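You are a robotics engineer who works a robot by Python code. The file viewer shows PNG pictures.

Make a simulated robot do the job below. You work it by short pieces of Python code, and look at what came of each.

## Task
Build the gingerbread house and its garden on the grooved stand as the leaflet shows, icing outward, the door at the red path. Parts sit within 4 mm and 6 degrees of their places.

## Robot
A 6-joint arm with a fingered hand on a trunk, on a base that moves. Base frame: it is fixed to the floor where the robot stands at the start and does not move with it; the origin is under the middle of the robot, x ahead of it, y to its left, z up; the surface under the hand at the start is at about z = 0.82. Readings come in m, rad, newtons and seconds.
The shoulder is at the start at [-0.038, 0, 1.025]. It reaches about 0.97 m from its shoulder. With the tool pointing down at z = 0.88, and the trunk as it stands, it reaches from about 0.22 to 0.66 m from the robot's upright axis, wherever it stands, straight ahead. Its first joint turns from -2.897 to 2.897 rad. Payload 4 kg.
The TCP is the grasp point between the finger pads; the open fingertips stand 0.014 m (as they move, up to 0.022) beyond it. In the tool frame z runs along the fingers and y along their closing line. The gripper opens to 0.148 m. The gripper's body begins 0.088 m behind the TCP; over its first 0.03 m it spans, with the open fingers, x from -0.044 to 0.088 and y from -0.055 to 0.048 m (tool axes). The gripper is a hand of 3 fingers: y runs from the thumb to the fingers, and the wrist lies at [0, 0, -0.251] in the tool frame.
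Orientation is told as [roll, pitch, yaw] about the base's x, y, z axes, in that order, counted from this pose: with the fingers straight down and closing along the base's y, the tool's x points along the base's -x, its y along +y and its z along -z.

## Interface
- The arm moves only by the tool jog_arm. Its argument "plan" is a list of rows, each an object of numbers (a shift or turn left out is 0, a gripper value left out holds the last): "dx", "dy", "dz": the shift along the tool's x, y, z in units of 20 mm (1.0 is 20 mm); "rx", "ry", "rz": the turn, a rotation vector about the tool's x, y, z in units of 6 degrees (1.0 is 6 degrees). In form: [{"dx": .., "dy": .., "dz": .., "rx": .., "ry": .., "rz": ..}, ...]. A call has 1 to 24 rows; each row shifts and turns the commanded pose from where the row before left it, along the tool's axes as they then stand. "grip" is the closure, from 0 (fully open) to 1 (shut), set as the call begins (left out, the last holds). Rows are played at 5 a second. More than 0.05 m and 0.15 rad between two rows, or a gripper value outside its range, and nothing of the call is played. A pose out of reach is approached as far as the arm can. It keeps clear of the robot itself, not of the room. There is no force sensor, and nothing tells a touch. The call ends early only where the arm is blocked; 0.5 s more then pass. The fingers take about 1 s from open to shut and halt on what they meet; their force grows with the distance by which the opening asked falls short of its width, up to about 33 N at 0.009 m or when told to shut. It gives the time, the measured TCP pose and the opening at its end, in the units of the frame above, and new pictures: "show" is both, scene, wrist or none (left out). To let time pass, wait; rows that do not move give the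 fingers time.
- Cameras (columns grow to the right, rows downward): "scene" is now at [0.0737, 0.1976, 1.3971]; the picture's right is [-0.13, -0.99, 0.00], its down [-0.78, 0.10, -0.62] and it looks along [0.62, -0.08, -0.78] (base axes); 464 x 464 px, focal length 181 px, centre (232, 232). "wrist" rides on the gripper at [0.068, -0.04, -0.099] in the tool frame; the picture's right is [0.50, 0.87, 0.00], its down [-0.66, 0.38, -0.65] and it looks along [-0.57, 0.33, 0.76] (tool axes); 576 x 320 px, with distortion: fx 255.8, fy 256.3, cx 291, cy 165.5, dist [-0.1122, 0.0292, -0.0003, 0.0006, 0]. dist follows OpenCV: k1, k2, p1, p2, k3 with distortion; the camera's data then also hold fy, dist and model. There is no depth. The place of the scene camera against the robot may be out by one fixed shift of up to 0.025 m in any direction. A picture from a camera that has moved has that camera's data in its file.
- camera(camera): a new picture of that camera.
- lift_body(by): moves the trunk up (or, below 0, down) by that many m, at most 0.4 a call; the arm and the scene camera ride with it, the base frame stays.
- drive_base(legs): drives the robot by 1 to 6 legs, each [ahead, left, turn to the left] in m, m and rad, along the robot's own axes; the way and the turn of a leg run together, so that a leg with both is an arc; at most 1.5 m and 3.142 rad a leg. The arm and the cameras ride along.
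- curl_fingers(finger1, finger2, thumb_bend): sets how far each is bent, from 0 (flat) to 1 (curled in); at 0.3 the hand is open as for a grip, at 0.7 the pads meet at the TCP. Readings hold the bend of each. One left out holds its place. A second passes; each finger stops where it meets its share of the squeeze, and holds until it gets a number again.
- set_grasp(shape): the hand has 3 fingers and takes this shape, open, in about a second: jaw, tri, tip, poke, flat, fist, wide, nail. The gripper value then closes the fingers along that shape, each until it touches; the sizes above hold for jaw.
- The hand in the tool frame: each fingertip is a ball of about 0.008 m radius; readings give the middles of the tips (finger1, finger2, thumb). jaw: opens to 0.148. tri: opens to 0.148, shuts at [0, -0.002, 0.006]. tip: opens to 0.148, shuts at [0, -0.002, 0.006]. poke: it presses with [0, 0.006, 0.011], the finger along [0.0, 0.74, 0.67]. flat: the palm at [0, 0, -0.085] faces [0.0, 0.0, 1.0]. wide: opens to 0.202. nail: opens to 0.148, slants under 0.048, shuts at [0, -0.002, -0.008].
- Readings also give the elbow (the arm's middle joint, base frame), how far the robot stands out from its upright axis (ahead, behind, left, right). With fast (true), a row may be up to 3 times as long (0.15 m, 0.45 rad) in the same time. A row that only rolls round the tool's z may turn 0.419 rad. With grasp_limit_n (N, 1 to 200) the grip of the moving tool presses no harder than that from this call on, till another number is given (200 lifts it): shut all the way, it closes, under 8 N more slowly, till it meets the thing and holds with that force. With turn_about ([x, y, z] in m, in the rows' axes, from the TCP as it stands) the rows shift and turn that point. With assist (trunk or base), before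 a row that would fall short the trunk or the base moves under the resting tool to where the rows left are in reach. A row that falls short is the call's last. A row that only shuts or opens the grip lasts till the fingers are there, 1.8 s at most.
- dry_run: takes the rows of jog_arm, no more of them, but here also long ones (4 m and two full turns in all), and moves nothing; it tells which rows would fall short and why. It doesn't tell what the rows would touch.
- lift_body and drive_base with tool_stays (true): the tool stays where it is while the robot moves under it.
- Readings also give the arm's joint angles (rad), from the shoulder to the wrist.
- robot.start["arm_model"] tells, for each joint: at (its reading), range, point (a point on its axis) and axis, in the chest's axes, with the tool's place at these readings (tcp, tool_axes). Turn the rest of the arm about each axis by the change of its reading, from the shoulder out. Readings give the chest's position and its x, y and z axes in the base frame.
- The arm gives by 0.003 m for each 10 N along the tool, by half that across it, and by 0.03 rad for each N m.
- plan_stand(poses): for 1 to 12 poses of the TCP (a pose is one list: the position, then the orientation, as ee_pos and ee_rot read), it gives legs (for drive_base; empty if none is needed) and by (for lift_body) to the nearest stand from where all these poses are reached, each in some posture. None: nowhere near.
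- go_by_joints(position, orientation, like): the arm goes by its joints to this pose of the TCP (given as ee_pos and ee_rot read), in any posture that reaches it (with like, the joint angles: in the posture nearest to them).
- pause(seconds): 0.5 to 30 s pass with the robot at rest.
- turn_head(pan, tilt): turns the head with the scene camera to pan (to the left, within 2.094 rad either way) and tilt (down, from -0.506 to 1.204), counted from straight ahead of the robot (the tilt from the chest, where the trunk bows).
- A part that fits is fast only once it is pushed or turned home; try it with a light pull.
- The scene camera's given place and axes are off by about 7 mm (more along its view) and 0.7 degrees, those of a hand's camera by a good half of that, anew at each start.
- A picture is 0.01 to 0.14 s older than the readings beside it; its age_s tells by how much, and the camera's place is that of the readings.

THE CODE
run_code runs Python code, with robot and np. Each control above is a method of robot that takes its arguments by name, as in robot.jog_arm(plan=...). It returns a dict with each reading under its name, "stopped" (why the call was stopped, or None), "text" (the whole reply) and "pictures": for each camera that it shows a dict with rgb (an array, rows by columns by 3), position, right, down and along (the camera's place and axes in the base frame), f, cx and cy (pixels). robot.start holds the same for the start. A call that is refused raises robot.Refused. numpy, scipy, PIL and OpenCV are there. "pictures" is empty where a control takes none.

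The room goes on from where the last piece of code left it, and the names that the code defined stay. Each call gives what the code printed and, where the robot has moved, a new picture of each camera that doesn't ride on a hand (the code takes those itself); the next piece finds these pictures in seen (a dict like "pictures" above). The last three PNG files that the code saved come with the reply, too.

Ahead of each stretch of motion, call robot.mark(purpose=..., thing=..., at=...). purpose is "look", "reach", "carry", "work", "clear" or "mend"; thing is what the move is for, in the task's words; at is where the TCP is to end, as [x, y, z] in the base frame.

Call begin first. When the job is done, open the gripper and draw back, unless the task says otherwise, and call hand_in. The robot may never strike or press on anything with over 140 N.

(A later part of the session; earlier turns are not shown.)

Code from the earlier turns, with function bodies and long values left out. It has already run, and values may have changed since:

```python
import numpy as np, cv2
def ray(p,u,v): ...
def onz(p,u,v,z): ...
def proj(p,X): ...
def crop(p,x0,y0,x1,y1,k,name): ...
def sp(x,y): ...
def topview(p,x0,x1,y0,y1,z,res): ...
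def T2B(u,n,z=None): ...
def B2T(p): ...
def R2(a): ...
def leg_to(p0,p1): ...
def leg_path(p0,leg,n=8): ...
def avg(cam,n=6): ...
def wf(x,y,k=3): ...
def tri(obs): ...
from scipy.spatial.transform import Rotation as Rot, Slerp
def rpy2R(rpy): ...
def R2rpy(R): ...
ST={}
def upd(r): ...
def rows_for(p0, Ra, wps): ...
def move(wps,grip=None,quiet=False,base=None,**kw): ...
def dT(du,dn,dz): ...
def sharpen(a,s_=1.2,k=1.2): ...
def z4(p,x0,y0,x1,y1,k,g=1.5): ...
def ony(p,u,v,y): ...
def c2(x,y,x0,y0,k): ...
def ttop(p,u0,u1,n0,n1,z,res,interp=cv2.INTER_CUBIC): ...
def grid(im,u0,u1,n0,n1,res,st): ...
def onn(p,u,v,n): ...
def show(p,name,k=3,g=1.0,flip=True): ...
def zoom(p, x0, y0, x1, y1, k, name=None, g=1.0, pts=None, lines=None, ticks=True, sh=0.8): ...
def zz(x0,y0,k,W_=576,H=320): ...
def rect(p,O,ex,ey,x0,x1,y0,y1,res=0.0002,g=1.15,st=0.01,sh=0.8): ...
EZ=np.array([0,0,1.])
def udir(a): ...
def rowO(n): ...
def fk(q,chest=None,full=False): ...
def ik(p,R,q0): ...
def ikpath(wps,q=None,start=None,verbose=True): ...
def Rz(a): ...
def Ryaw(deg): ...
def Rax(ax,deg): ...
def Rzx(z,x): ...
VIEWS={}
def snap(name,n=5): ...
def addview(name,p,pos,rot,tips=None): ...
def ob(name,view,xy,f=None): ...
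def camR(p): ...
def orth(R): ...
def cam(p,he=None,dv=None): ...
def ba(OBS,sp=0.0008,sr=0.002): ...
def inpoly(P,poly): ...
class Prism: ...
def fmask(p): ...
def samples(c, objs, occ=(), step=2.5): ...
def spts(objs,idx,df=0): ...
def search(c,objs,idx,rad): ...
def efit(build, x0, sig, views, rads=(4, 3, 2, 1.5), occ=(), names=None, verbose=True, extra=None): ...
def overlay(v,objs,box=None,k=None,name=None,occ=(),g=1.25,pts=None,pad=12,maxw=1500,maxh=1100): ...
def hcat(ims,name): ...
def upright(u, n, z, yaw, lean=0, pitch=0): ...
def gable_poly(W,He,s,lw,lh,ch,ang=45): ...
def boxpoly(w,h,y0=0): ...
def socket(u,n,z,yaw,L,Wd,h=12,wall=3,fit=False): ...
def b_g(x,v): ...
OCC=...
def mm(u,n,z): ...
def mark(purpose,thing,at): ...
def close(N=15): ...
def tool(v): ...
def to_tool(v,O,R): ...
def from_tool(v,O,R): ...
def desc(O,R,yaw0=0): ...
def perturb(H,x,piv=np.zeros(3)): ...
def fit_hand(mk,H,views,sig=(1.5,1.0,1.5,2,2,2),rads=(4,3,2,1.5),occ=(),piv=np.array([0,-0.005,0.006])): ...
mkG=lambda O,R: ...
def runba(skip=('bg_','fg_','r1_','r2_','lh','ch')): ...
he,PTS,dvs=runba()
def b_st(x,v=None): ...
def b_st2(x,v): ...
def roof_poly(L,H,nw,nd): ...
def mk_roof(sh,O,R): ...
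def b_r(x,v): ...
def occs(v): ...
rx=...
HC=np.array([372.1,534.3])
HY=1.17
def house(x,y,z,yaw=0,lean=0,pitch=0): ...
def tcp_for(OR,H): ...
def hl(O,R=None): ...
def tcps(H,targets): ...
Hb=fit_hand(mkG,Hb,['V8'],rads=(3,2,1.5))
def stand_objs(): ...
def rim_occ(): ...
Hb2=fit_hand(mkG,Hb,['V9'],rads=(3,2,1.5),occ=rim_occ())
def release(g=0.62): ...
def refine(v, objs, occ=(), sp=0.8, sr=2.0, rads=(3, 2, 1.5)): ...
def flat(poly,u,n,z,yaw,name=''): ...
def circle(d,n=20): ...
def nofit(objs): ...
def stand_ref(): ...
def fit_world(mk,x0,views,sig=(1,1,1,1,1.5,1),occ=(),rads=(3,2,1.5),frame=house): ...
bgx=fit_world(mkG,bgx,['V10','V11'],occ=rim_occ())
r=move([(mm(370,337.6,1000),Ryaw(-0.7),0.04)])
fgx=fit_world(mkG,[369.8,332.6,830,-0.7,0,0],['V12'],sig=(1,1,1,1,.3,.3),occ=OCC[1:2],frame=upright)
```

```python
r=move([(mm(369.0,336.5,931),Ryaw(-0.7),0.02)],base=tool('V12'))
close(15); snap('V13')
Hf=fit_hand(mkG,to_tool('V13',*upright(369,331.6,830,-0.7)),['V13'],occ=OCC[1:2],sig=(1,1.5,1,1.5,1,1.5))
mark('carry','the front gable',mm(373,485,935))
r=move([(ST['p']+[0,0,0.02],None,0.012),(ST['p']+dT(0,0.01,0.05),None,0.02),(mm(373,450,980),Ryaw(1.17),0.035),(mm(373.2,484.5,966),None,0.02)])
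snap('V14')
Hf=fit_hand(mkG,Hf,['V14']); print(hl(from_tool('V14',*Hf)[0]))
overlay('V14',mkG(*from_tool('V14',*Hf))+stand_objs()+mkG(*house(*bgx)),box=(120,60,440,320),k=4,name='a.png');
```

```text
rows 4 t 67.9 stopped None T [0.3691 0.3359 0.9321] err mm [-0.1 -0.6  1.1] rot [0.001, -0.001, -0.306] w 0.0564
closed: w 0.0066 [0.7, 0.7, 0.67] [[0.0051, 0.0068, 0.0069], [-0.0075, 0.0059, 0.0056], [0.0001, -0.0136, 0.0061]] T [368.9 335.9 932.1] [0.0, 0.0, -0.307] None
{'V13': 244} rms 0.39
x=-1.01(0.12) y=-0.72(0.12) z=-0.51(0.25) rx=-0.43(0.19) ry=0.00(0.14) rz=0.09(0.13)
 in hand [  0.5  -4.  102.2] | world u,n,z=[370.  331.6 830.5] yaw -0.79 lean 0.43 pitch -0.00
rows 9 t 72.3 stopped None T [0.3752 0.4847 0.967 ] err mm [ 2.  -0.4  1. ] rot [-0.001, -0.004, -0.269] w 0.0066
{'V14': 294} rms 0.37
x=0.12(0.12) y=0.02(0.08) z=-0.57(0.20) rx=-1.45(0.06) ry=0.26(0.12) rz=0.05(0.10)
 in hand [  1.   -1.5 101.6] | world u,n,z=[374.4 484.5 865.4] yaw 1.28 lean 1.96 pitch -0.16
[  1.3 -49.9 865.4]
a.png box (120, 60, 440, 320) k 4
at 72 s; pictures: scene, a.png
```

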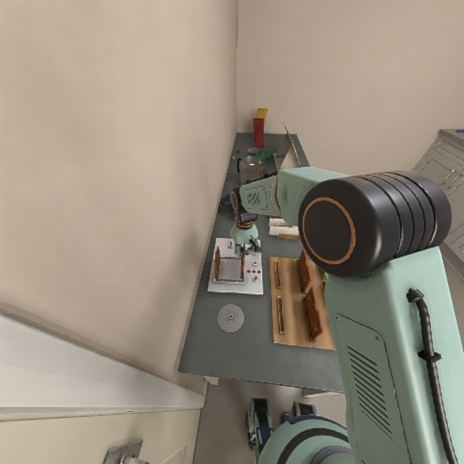

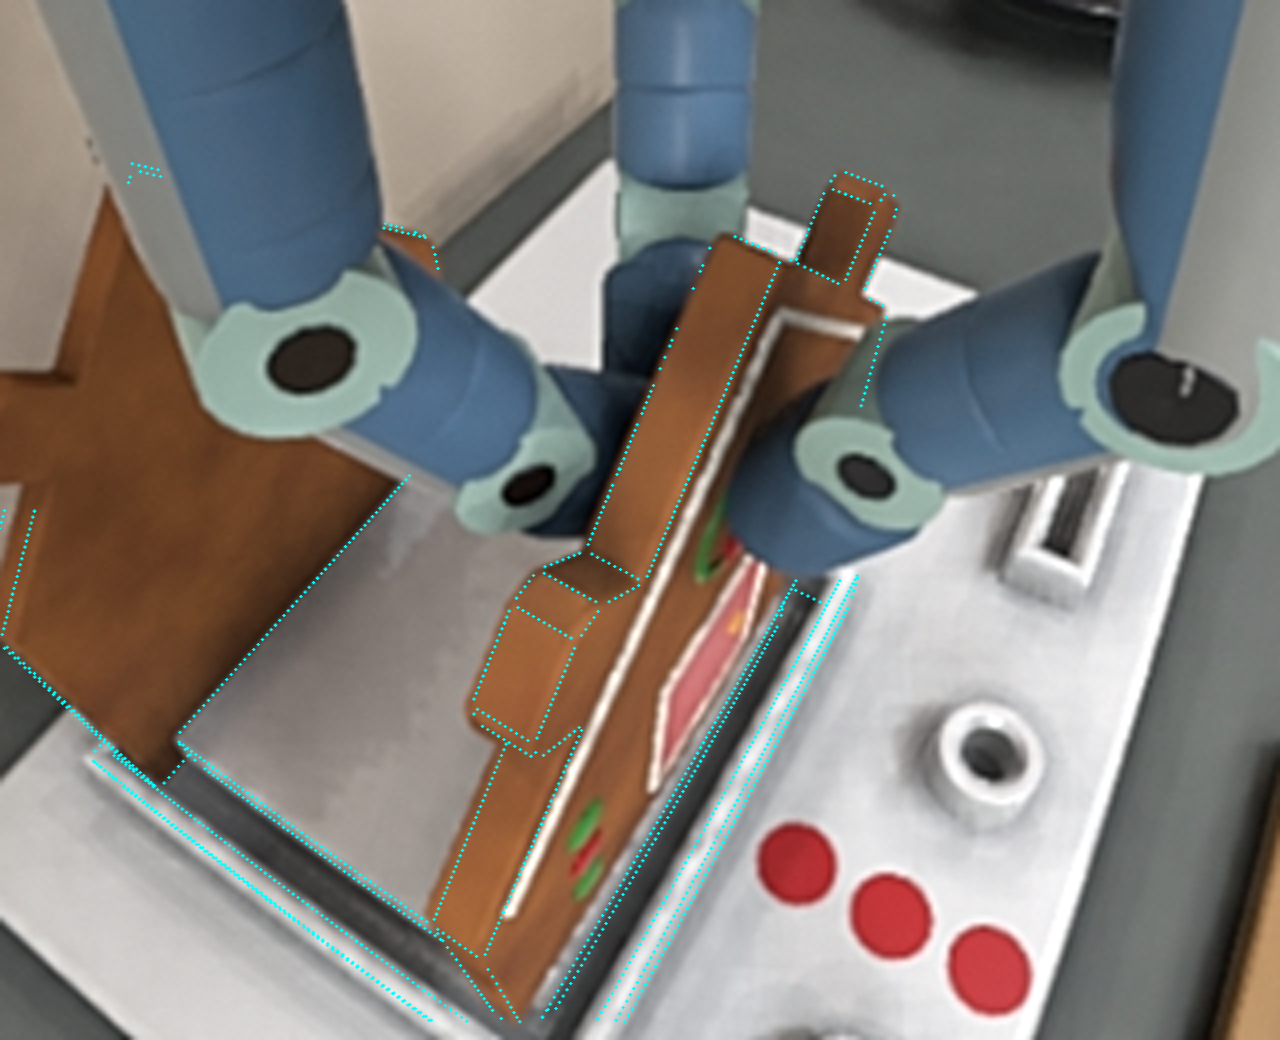

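```python
def dots_ref():
    return [flat(circle(15.5,24),*(B2T(PTS[k])*1000),0,'cyl') for k in('dot1','dot2','dot3')]
hcat([overlay('V14',mkG(*from_tool('V14',*Hf))+nofit(stand_objs())+dots_ref(),box=(215,190,385,320),k=9)],'a.png')
```

```text
at 72 s; pictures: a.png
```

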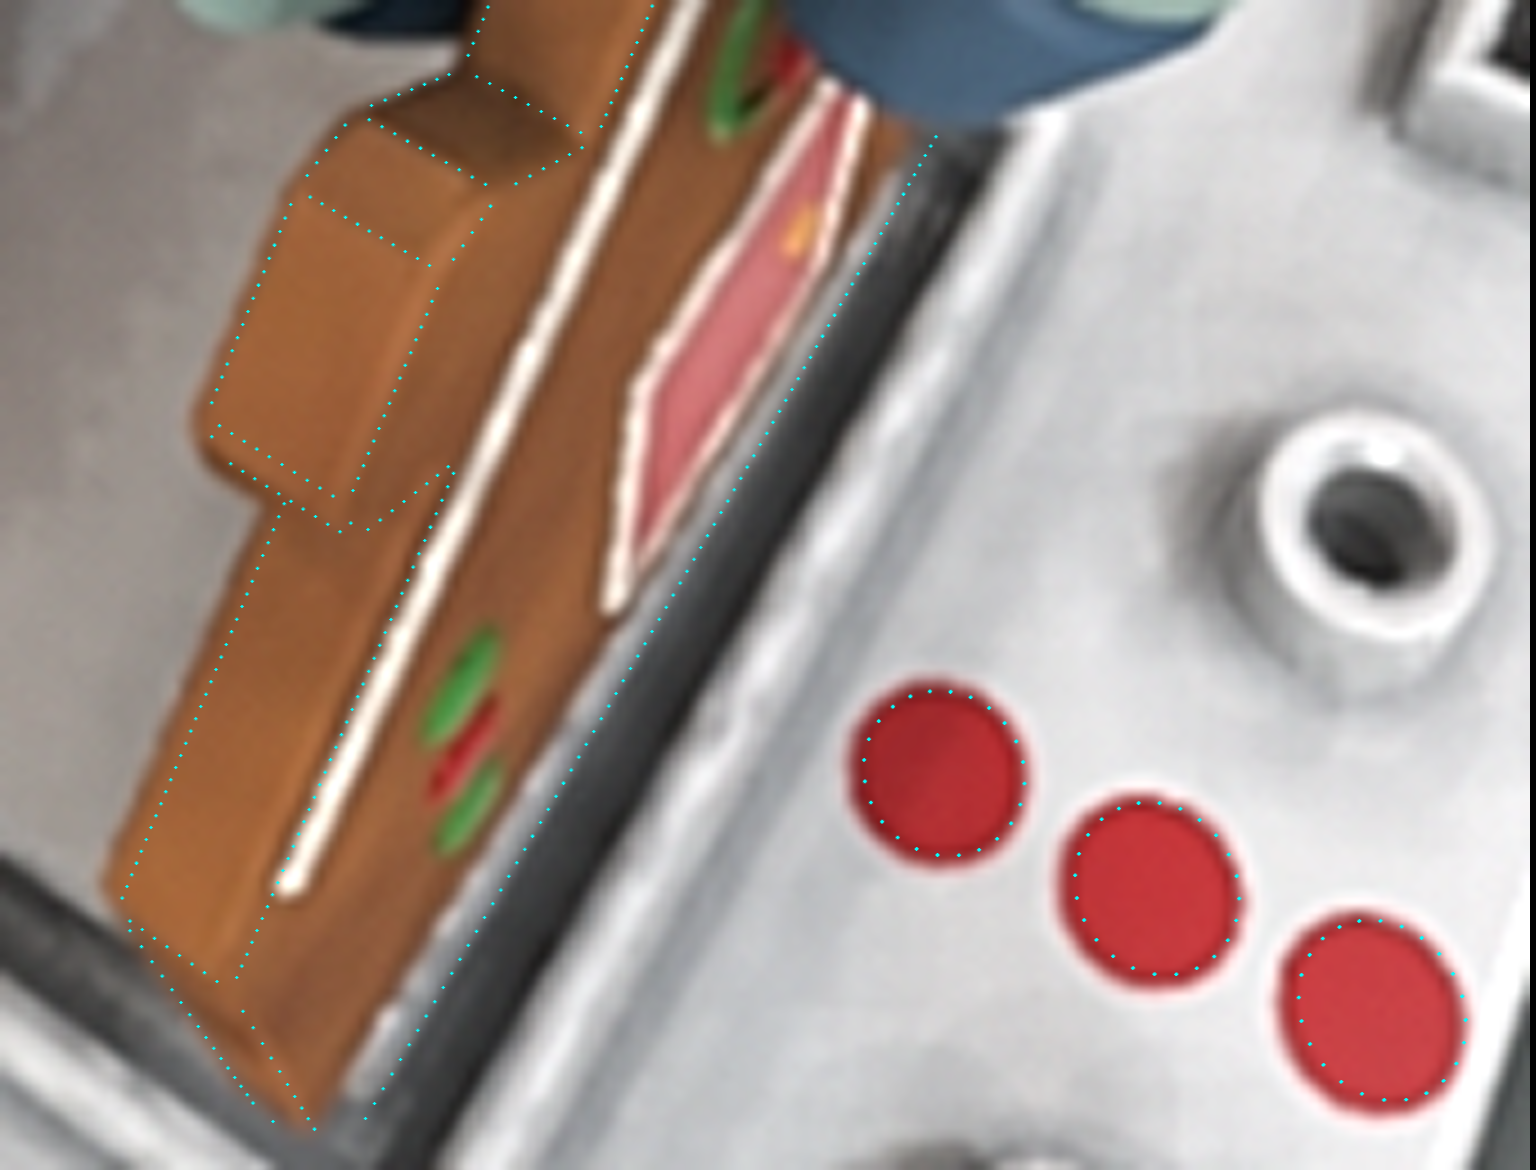

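```python
WL=[0.35,3.0,3.0]
def search(c,objs,idx,rad):
    P=spts(objs,idx); uv=proj(c,P); tg=proj(c,spts(objs,idx,0.01))-uv; tg/=np.linalg.norm(tg,axis=1)[:,None]+1e-12; nr=np.stack([-tg[:,1],tg[:,0]],1)
    ss=np.arange(-rad-1,rad+1.01,0.25); rgb=c['rgb'].astype('f4'); prof=0
    im=np.stack([rgb.mean(2)*1.73*WL[0],(rgb[...,0]-rgb[...,1])*0.707*WL[1],(rgb[...,0]+rgb[...,1]-2*rgb[...,2])*0.408*WL[2]],-1).astype('f4')
    for o in (-1,0,1):
        Q=uv[:,None]+nr[:,None]*ss[None,:,None]+tg[:,None]*o
        prof=prof+cv2.remap(im,Q[...,0].astype('f4'),Q[...,1].astype('f4'),cv2.INTER_CUBIC,borderMode=cv2.BORDER_REPLICATE)/3
    g=np.linalg.norm(prof[:,4:]-prof[:,:-4],axis=2); s2=ss[2:-2]
    pk=(g[:,1:-1]>g[:,:-2])&(g[:,1:-1]>=g[:,2:]); sc=np.where(pk,g[:,1:-1]**0.7*np.exp(-0.5*(s2[1:-1]/(0.9*rad))**2),0)
    j=sc.argmax(1)+1; i=np.arange(len(j)); a,b,d=g[i,j-1],g[i,j],g[i,j+1]
    off=s2[j]+0.25*0.5*(a-d)/np.minimum(a-2*b+d,-1e-6); w_=np.clip((b-4)/20,0,1)*(sc.max(1)>0)
    return uv+nr*off[:,None],nr,w_
Hf=fit_hand(mkG,perturb(Hf,[0,0.3,0,-1.5,0,0],np.array([0,-0.005,0.006])),['V14']); print(hl(from_tool('V14',*Hf)[0]))
def dots_ref():
    return [flat(circle(18,24),*(B2T(PTS[k])*1000),0,'cyl') for k in('dot1','dot2','dot3')]
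hcat([overlay('V14',mkG(*from_tool('V14',*Hf))+nofit(stand_objs())+dots_ref(),box=(215,90,385,320),k=5)],'a.png')
print(ST['fingertips'])
```

```text
{'V14': 312} rms 0.32
x=-0.12(0.19) y=0.27(0.11) z=0.11(0.25) rx=0.33(0.07) ry=-0.30(0.14) rz=0.54(0.10)
 in hand [  0.4   1.  101.6] | world u,n,z=[375.  487.  865.4] yaw 0.75 lean 3.13 pitch 0.14
[  2.  -47.4 865.4]
[[0.0053, 0.0058, 0.0056], [-0.006, 0.005, 0.0034], [-0.0004, -0.0134, 0.006]]
at 72 s; pictures: a.png
```

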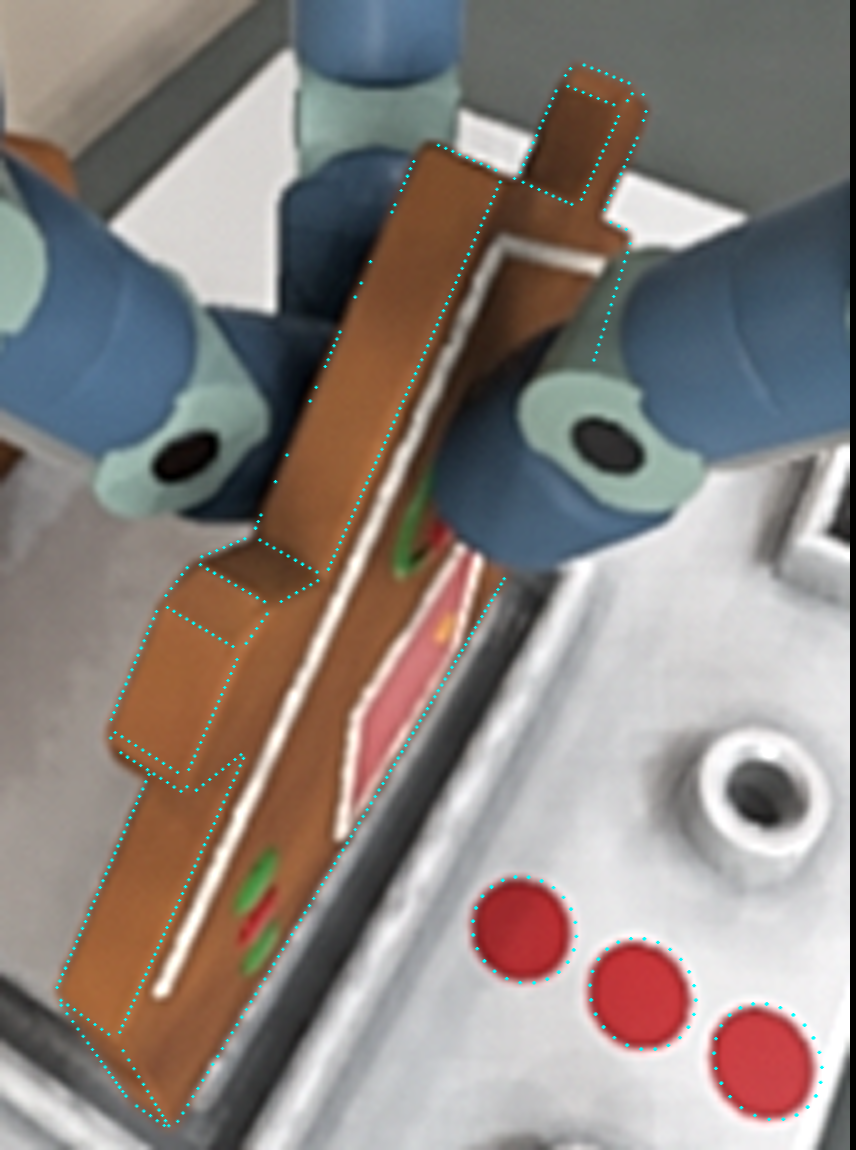

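```python
def dots_ref():
    return [flat(circle(17.6,24),*(B2T(PTS[k])*1000),0,'cyl') for k in('dot1','dot2','dot3')]
refine('V14',dots_ref()+mkG(*house(*bgx)),occ=mkG(*from_tool('V14',*Hf))+rim_occ(),rads=(2,1.5))
r=move(tcps(Hf,[(house(0,-54,853),0.008,0.03)]),base=tool('V14'))
snap('V15'); Hf=fit_hand(mkG,Hf,['V15'],rads=(3,2,1.5))
refine('V15',dots_ref()+mkG(*house(*bgx)),occ=mkG(*from_tool('V15',*Hf))+rim_occ(),rads=(2,1.5))
print(hl(from_tool('V15',*Hf)[0]),desc(*from_tool('V15',*Hf)))
overlay('V15',mkG(*from_tool('V15',*Hf))+stand_objs()+dots_ref(),box=(200,170,385,320),k=7,name='a.png');
```

```text
{'V14': 234} rms 0.36
x=-0.23(0.23) y=-0.14(0.27) z=1.82(0.40) rx=-1.31(1.78) ry=0.25(1.81) rz=3.78(1.08)
rows 2 t 73.1 stopped None T [0.3734 0.4846 0.9531] err mm [ 0.  -0.2 -1.4] rot [-0.054, 0.002, -0.27] w 0.0067
{'V15': 298} rms 0.30
x=0.18(0.18) y=-0.14(0.10) z=-0.10(0.24) rx=-0.06(0.08) ry=-0.06(0.13) rz=-0.21(0.10)
 in hand [  0.5   1.  101.5] | world u,n,z=[374.  479.3 851.7] yaw 1.11 lean -0.07 pitch -0.09
{'V15': 218} rms 0.32
x=-0.60(0.20) y=0.34(0.24) z=1.25(0.38) rx=-0.37(1.74) ry=0.29(1.82) rz=3.41(1.07)
[ 1.000e-01 -5.490e+01  8.529e+02] u,n,z=[373.3 479.4 852.9] yaw 1.30 lean -0.09 pitch -0.10
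a.png box (200, 170, 385, 320) k 7
at 73 s; pictures: scene, a.png
```

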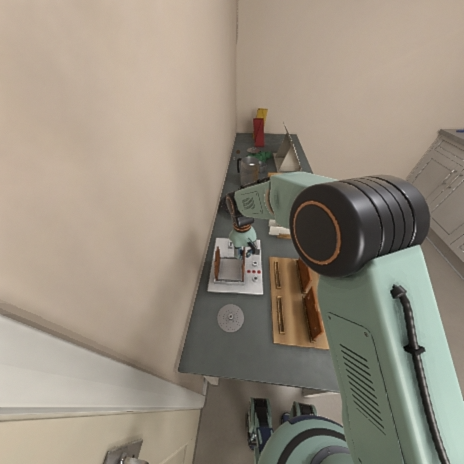

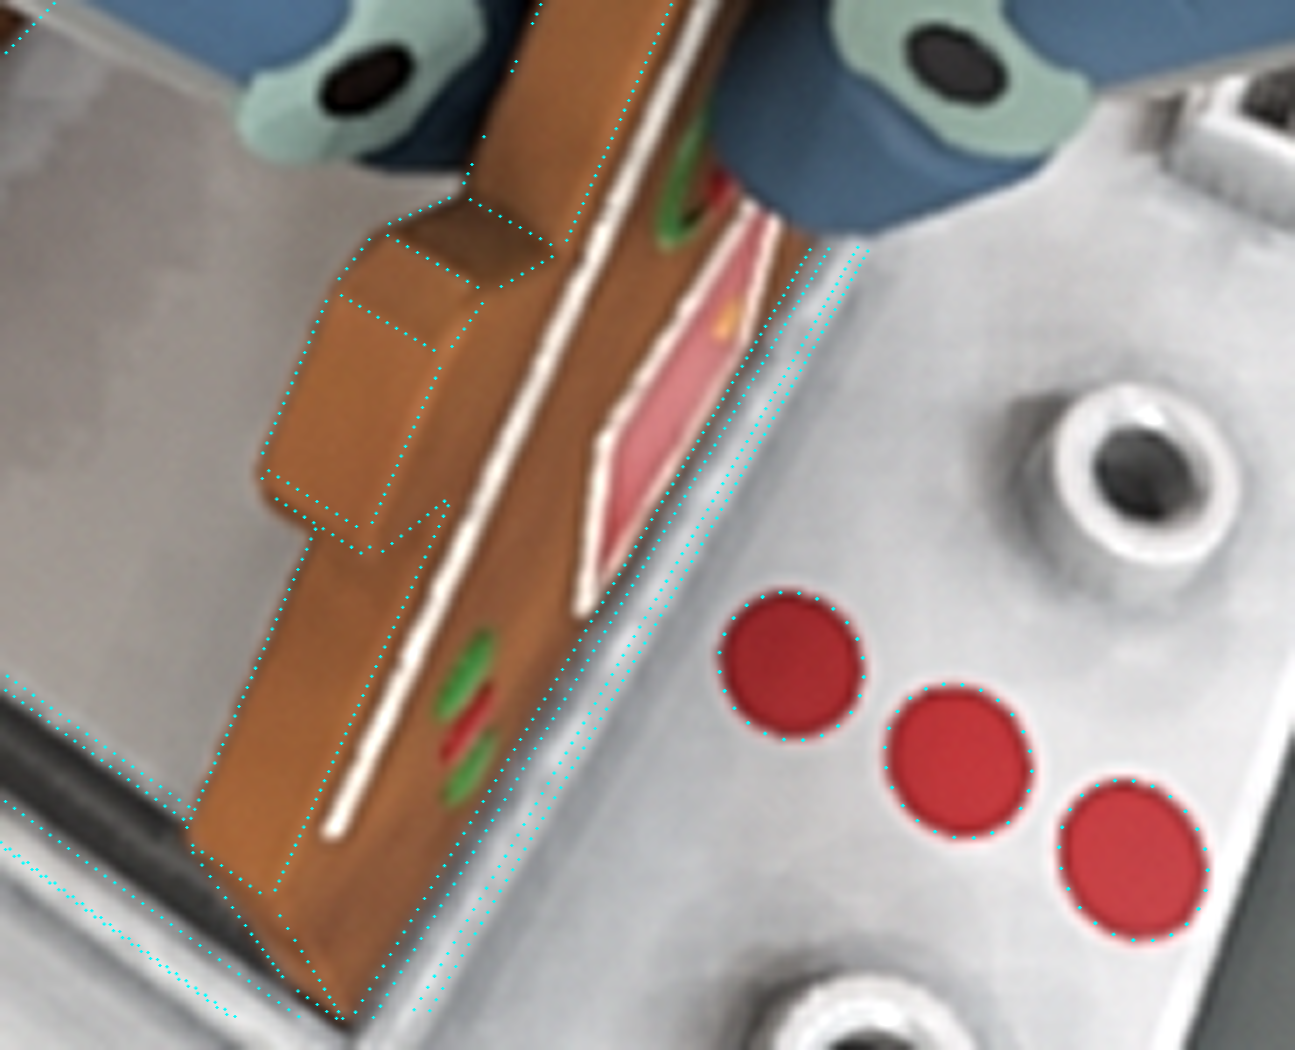

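```python
r=move(tcps(Hf,[(house(-0.3,-54,849),0.01,0.03),(house(-0.3,-54,832.8),0.006,0.03)]),base=tool('V15'))
snap('V16'); Hf2=fit_hand(mkG,Hf,['V16'],rads=(3,2,1.5),occ=rim_occ())
refine('V16',dots_ref()+mkG(*house(*bgx)),occ=mkG(*from_tool('V16',*Hf2))+rim_occ(),rads=(2,1.5))
print(hl(from_tool('V16',*Hf2)[0]),desc(*from_tool('V16',*Hf2)),r['fingertips'])
overlay('V16',mkG(*from_tool('V16',*Hf2))+stand_objs()+dots_ref(),box=(200,170,385,320),k=6,name='a.png');
```

```text
rows 4 t 74.2 stopped None T [0.372  0.4851 0.9356] err mm [-1.1  0.5  1.4] rot [-0.054, 0.001, -0.27] w 0.0065
{'V16': 307} rms 0.34
x=-0.25(0.17) y=0.20(0.11) z=-0.25(0.25) rx=-0.36(0.09) ry=-0.22(0.15) rz=-0.09(0.11)
 in hand [-1.000e-01  1.800e+00  1.012e+02] | world u,n,z=[373.5 481.9 834.6] yaw 1.25 lean 0.41 pitch 0.20
{'V16': 232} rms 0.35
x=-0.74(0.17) y=-0.19(0.22) z=1.55(0.33) rx=-0.06(1.79) ry=0.76(1.80) rz=1.34(1.05)
[-4.000e-01 -5.290e+01  8.361e+02] u,n,z=[372.8 481.4 836.1] yaw 1.33 lean 0.39 pitch 0.16 [[0.0053, 0.0058, 0.0056], [-0.006, 0.005, 0.0034], [-0.0004, -0.0134, 0.006]]
a.png box (200, 170, 385, 320) k 6
at 74 s; pictures: scene, a.png
```

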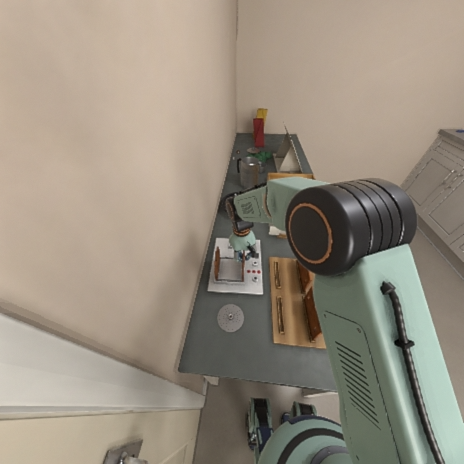

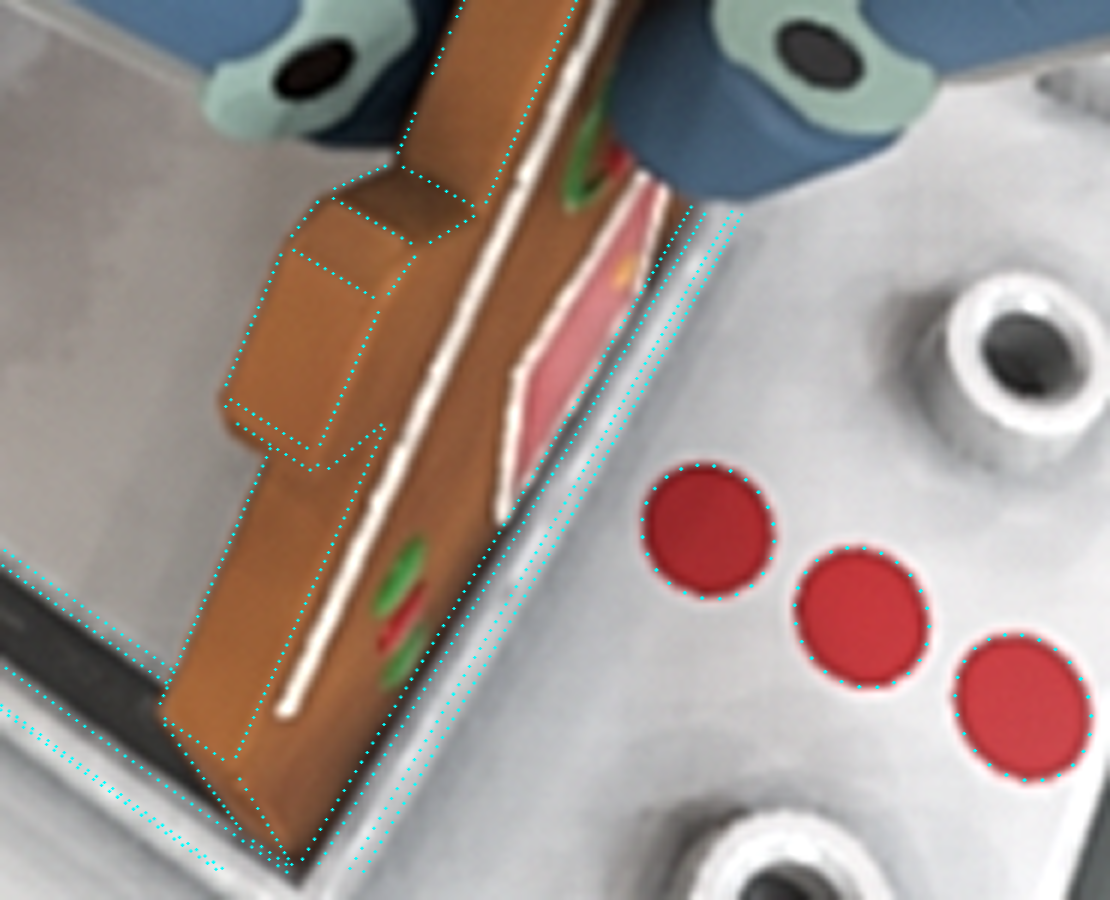

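```python
mark('clear','the front gable',ST['p']+[0,0,0.075])
release(0.62)
r=move([(ST['p']+[0,0,0.075],None,0.025)])
snap('V17')
fgx=[-0.4,-53.3,836,0,0,0]
refine('V17',dots_ref()+mkG(*house(*bgx)),occ=mkG(*house(*fgx))+rim_occ(),rads=(2,1.5))
fgx=fit_world(mkG,fgx,['V17'],sig=(1,1,0.3,1,1.5,0.5),occ=rim_occ())
overlay('V17',mkG(*house(*fgx))+mkG(*house(*bgx))+stand_objs()+dots_ref(),box=(140,110,420,320),k=5,name='a.png')
ROOF=[147.3,101.1,24.4,8.4,53.85,11,44.8,65.8,7]
def b_w(x,v):
    o=[Prism(boxpoly(x[0],x[1]),x[2]/1000,*upright(x[3],x[4],830,x[5],x[6])),Prism(boxpoly(x[0],x[1]),x[2]/1000,*upright(x[7],x[8],830,x[9],x[10]))]
    return o+nofit(b_r(rx,0)+[socket(x[3],x[4],830,-0.8,102,11),socket(x[7],x[8],830,-0.8,102,11)])
wx=efit(b_w,[99,72,7,175,133.5,-0.8,0,296,132,-0.8,0],[3,3,.3,3,3,1,.5,3,3,1,.5],['W0','W5','V1','V2','V3','V4'],rads=(4,3,2,1.5),names='L H t u n yaw lean u n yaw lean'.split())
hcat([overlay('V2',b_w(wx,0),k=4),overlay('W5',b_w(wx,0),k=6)],'b.png')
```

```text
open w 0.0564 None
rows 3 t 76.6 stopped None T [0.3732 0.4849 1.0089] err mm [ 0.9 -0.2  2.4] rot [-0.053, -0.004, -0.268] w 0.0564
{'V17': 293} rms 0.36
x=-0.27(0.28) y=-0.30(0.30) z=1.88(0.24) rx=-1.94(1.63) ry=-0.15(1.67) rz=2.73(1.09)
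{'V17': 211} rms 0.38
x=-0.62(0.54) y=-53.16(0.15) z=836.06(0.29) yaw=0.09(0.13) lean=0.37(0.09) pitch=0.14(0.33)
a.png box (140, 110, 420, 320) k 5
{'W0': 178, 'W5': 135, 'V1': 123, 'V2': 185, 'V3': 78, 'V4': 66} rms 0.27
L=101.41(0.25) H=71.86(0.21) t=6.86(0.28) u=169.94(0.27) n=132.41(0.31) yaw=-1.15(0.28) lean=-0.51(0.26) u=296.72(0.13) n=130.75(0.37) yaw=-1.47(0.26) lean=-0.09(0.31)
at 77 s; pictures: scene, a.png, b.png
```

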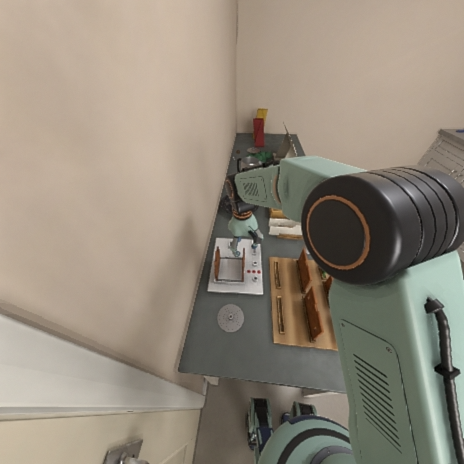

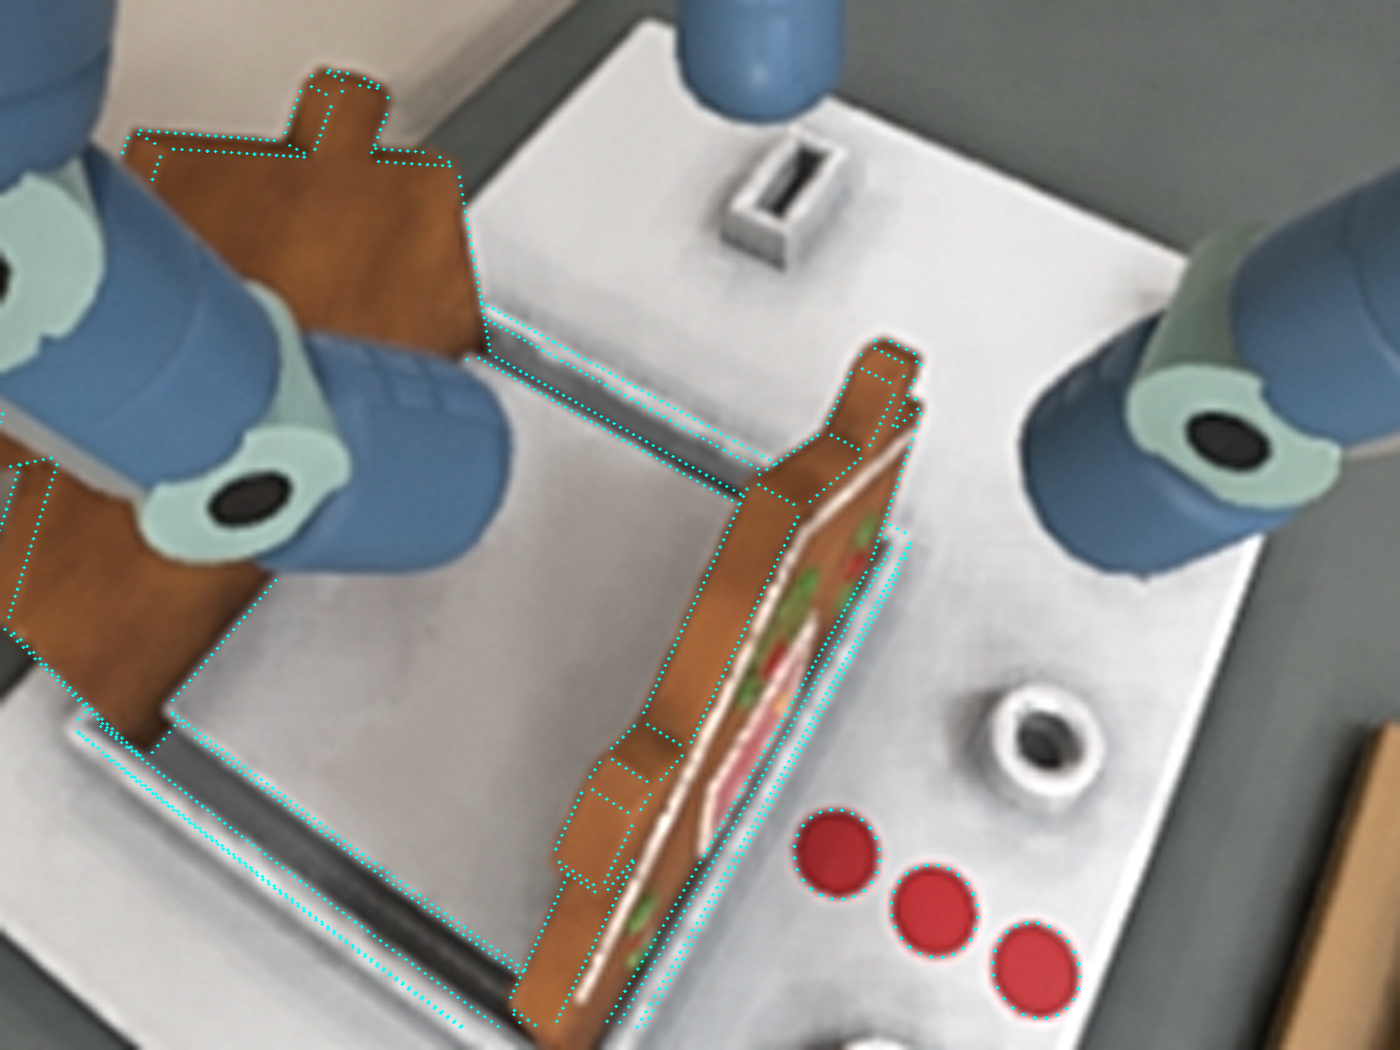

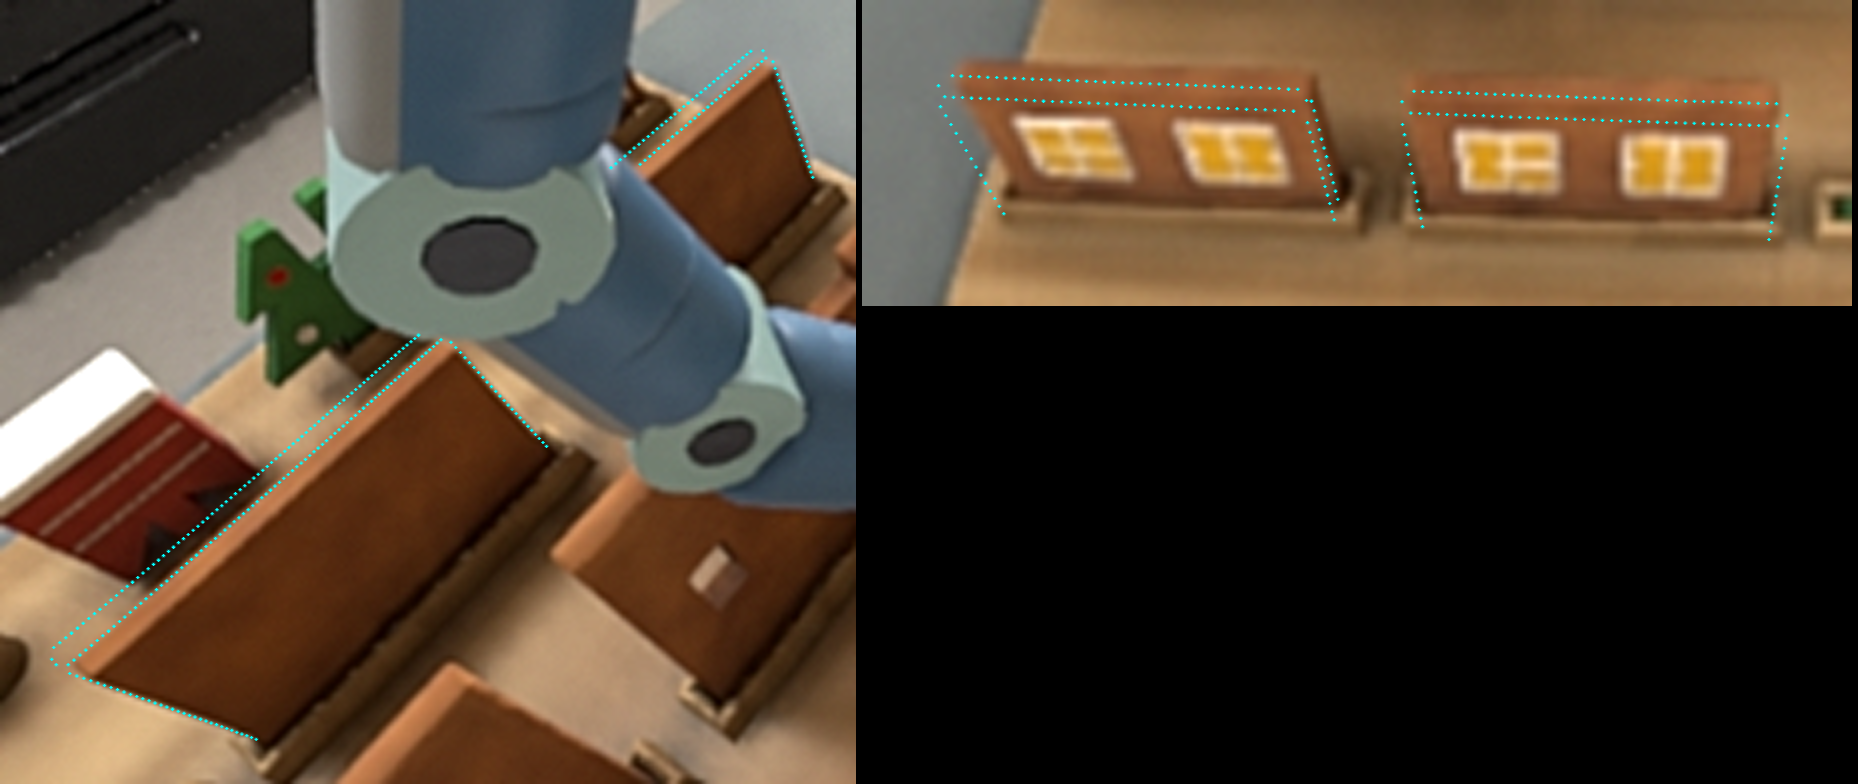

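```python
wx=efit(b_w,[98,70,7,175,136.5,-0.8,0,296.5,135,-0.8,0],[3,3,.3,3,3,1,.5,3,3,1,.5],['W0','W5','V1','V2','V3','V4'],rads=(4,3,2,1.5),names='L H t u n yaw lean u n yaw lean'.split())
hcat([overlay('V2',b_w(wx,0),k=4),overlay('W5',b_w(wx,0),k=6)],'b.png')
```

```text
{'W0': 113, 'W5': 131, 'V1': 127, 'V2': 181, 'V3': 75, 'V4': 65} rms 0.32
L=98.30(0.28) H=71.77(0.13) t=7.11(0.14) u=173.03(0.27) n=139.68(0.48) yaw=-0.74(0.26) lean=-0.26(0.38) u=296.12(0.14) n=137.65(0.53) yaw=-1.38(0.19) lean=-0.21(0.42)
at 77 s; pictures: b.png
```

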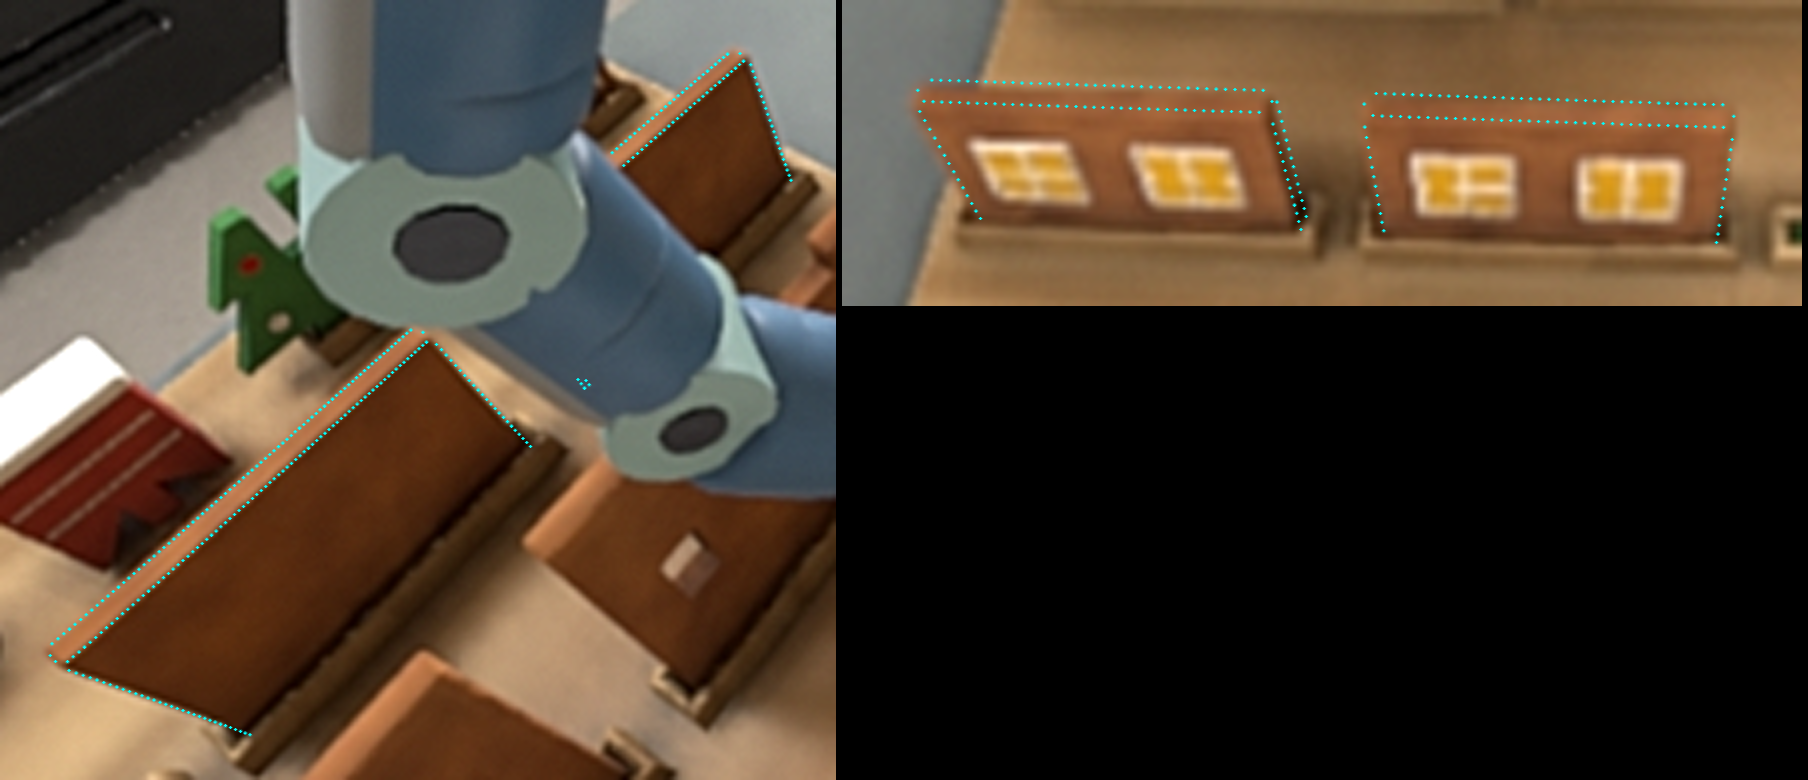

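```python
WP=boxpoly(98,71.7); mkW=lambda O,R:[Prism(WP,0.007,O,R)]
mark('reach','the right side wall',mm(296.1,132.6,895))
r=move([(mm(320,230,1000),Ryaw(-120),0.04,0.14),(mm(296.1,132.6,950),Ryaw(-181),0.03,0.14)])
snap('V18')
w2=fit_world(mkW,[296.1,137.6,830,-1,0,0],['V18'],sig=(1.5,1.5,0.5,1,.3,.3),occ=[socket(296,137.6,830,-1,102,11)],frame=upright)
overlay('V18',mkW(*upright(*w2))+nofit([socket(296,137.6,830,-1,102,11)]),box=(60,60,520,320),k=3,name='a.png');
```

```text
rows 24 t 81.7 stopped None T [0.2945 0.1323 0.9494] err mm [-1.6  0.1 -0.6] rot [-0.004, -0.001, 2.827] w 0.0564
{'V18': 155} rms 0.17
x=295.42(0.36) y=138.73(0.36) z=830.00(0.45) yaw=-0.86(0.18) lean=-0.02(0.28) pitch=0.00(0.27)
a.png box (60, 60, 520, 320) k 3
at 82 s; pictures: scene, a.png
```

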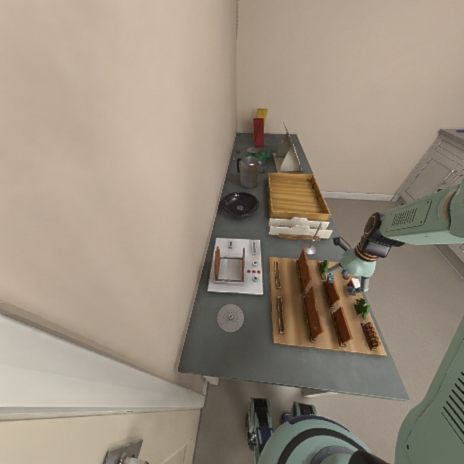

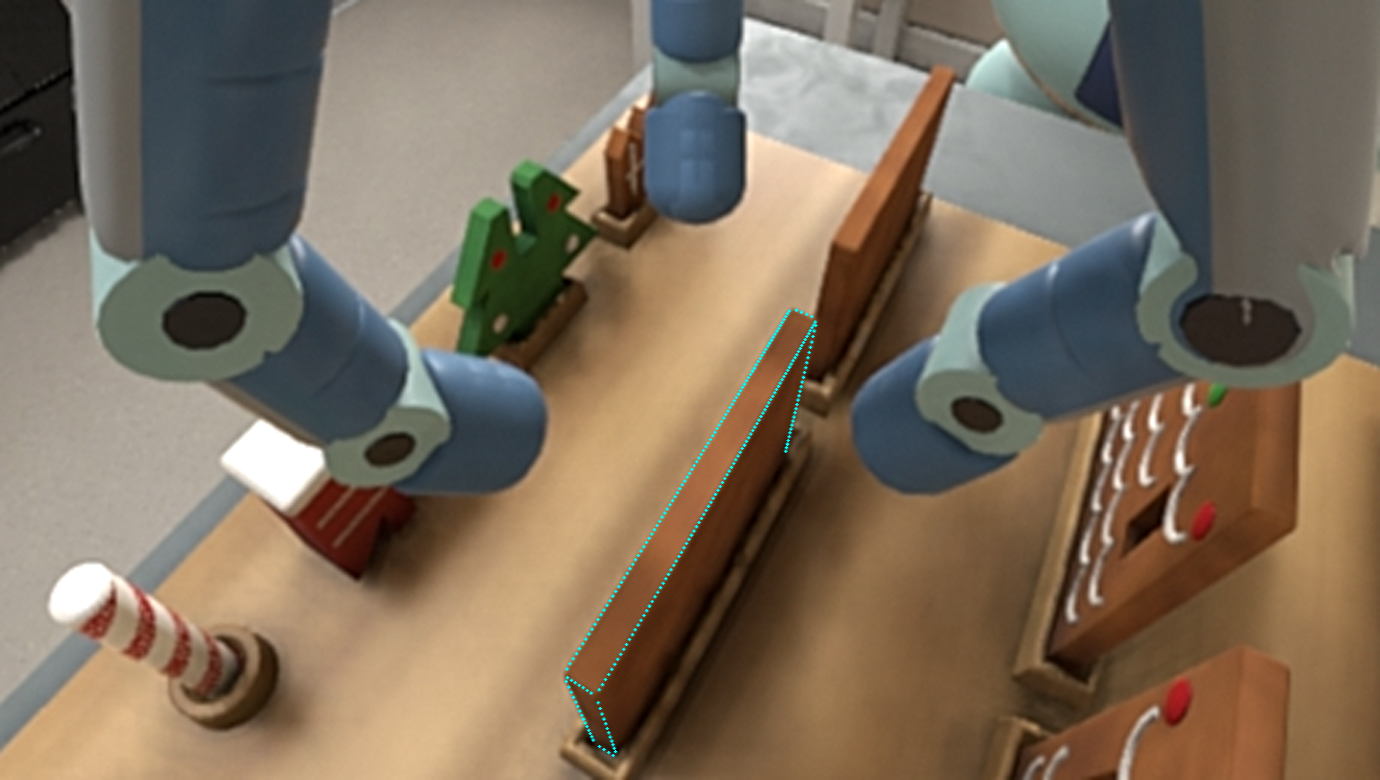

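```python
r=move([(mm(295.4,133.9,894.5),Ryaw(-180.9),0.019)],base=tool('V18'))
close(15); snap('V19')
Hw=fit_hand(mkW,to_tool('V19',*upright(*w2)),['V19'],occ=[socket(296,138.5,830,-1,102,11)],sig=(1,1.5,1,1.5,1,1.5))
pT,RT=tcp_for(house(56,0,925,90),Hw)
mark('carry','the right side wall',tcp_for(house(56,0,835,90),Hw)[0])
r=move([(ST['p']+[0,0,0.02],None,0.012),(mm(298,140,1005),None,0.035),(mm(385,320,1035),Ryaw(-135),0.045),(pT+[0,0,0.042],RT,0.04),(pT,RT,0.021)])
snap('V20')
Hw=fit_hand(mkW,Hw,['V20'],sig=(1.5,1.5,1.5,3,2,3),rads=(6,4,3,2,1.5)); print(hl(from_tool('V20',*Hw)[0]))
def built(): return mkG(*house(*fgx))+mkG(*house(*bgx))
overlay('V20',mkW(*from_tool('V20',*Hw))+stand_objs()+built(),box=(120,60,500,320),k=4,name='a.png');
```

```text
rows 3 t 82.8 stopped None T [0.2955 0.1333 0.8947] err mm [-0.1 -0.6  0.2] rot [0.005, -0.002, 2.829] w 0.0564
closed: w 0.0098 [0.66, 0.68, 0.67] [[0.0144, 0.0084, 0.0063], [-0.009, 0.0063, 0.0067], [0.0002, -0.0152, 0.0072]] T [295.8 133.8 893.2] [0.005, 0.0, 2.829] None
{'V19': 184} rms 0.23
x=1.65(0.35) y=0.07(0.40) z=0.95(0.64) rx=-0.26(0.92) ry=0.41(0.56) rz=0.14(0.25)
 in hand [ 0.9 -4.6 64.6] | world u,n,z=[297.5 138.4 829. ] yaw -1.00 lean -0.28 pitch 0.41
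rows 21 t 89.6 stopped None T [0.4315 0.5369 0.9896] err mm [-0.6  2.  -0. ] rot [0.003, -0.015, -1.839] w 0.0089
{'V20': 228} rms 0.28
x=0.41(0.16) y=0.27(0.15) z=-0.95(0.44) rx=-3.52(0.11) ry=-0.05(0.23) rz=-1.35(0.11)
 in hand [ 1.3 -0.8 63.5] | world u,n,z=[431.1 536.9 924.4] yaw 92.98 lean -3.50 pitch -0.52
[ 59.1   1.4 924.4]
a.png box (120, 60, 500, 320) k 4
at 90 s; pictures: scene, a.png
```

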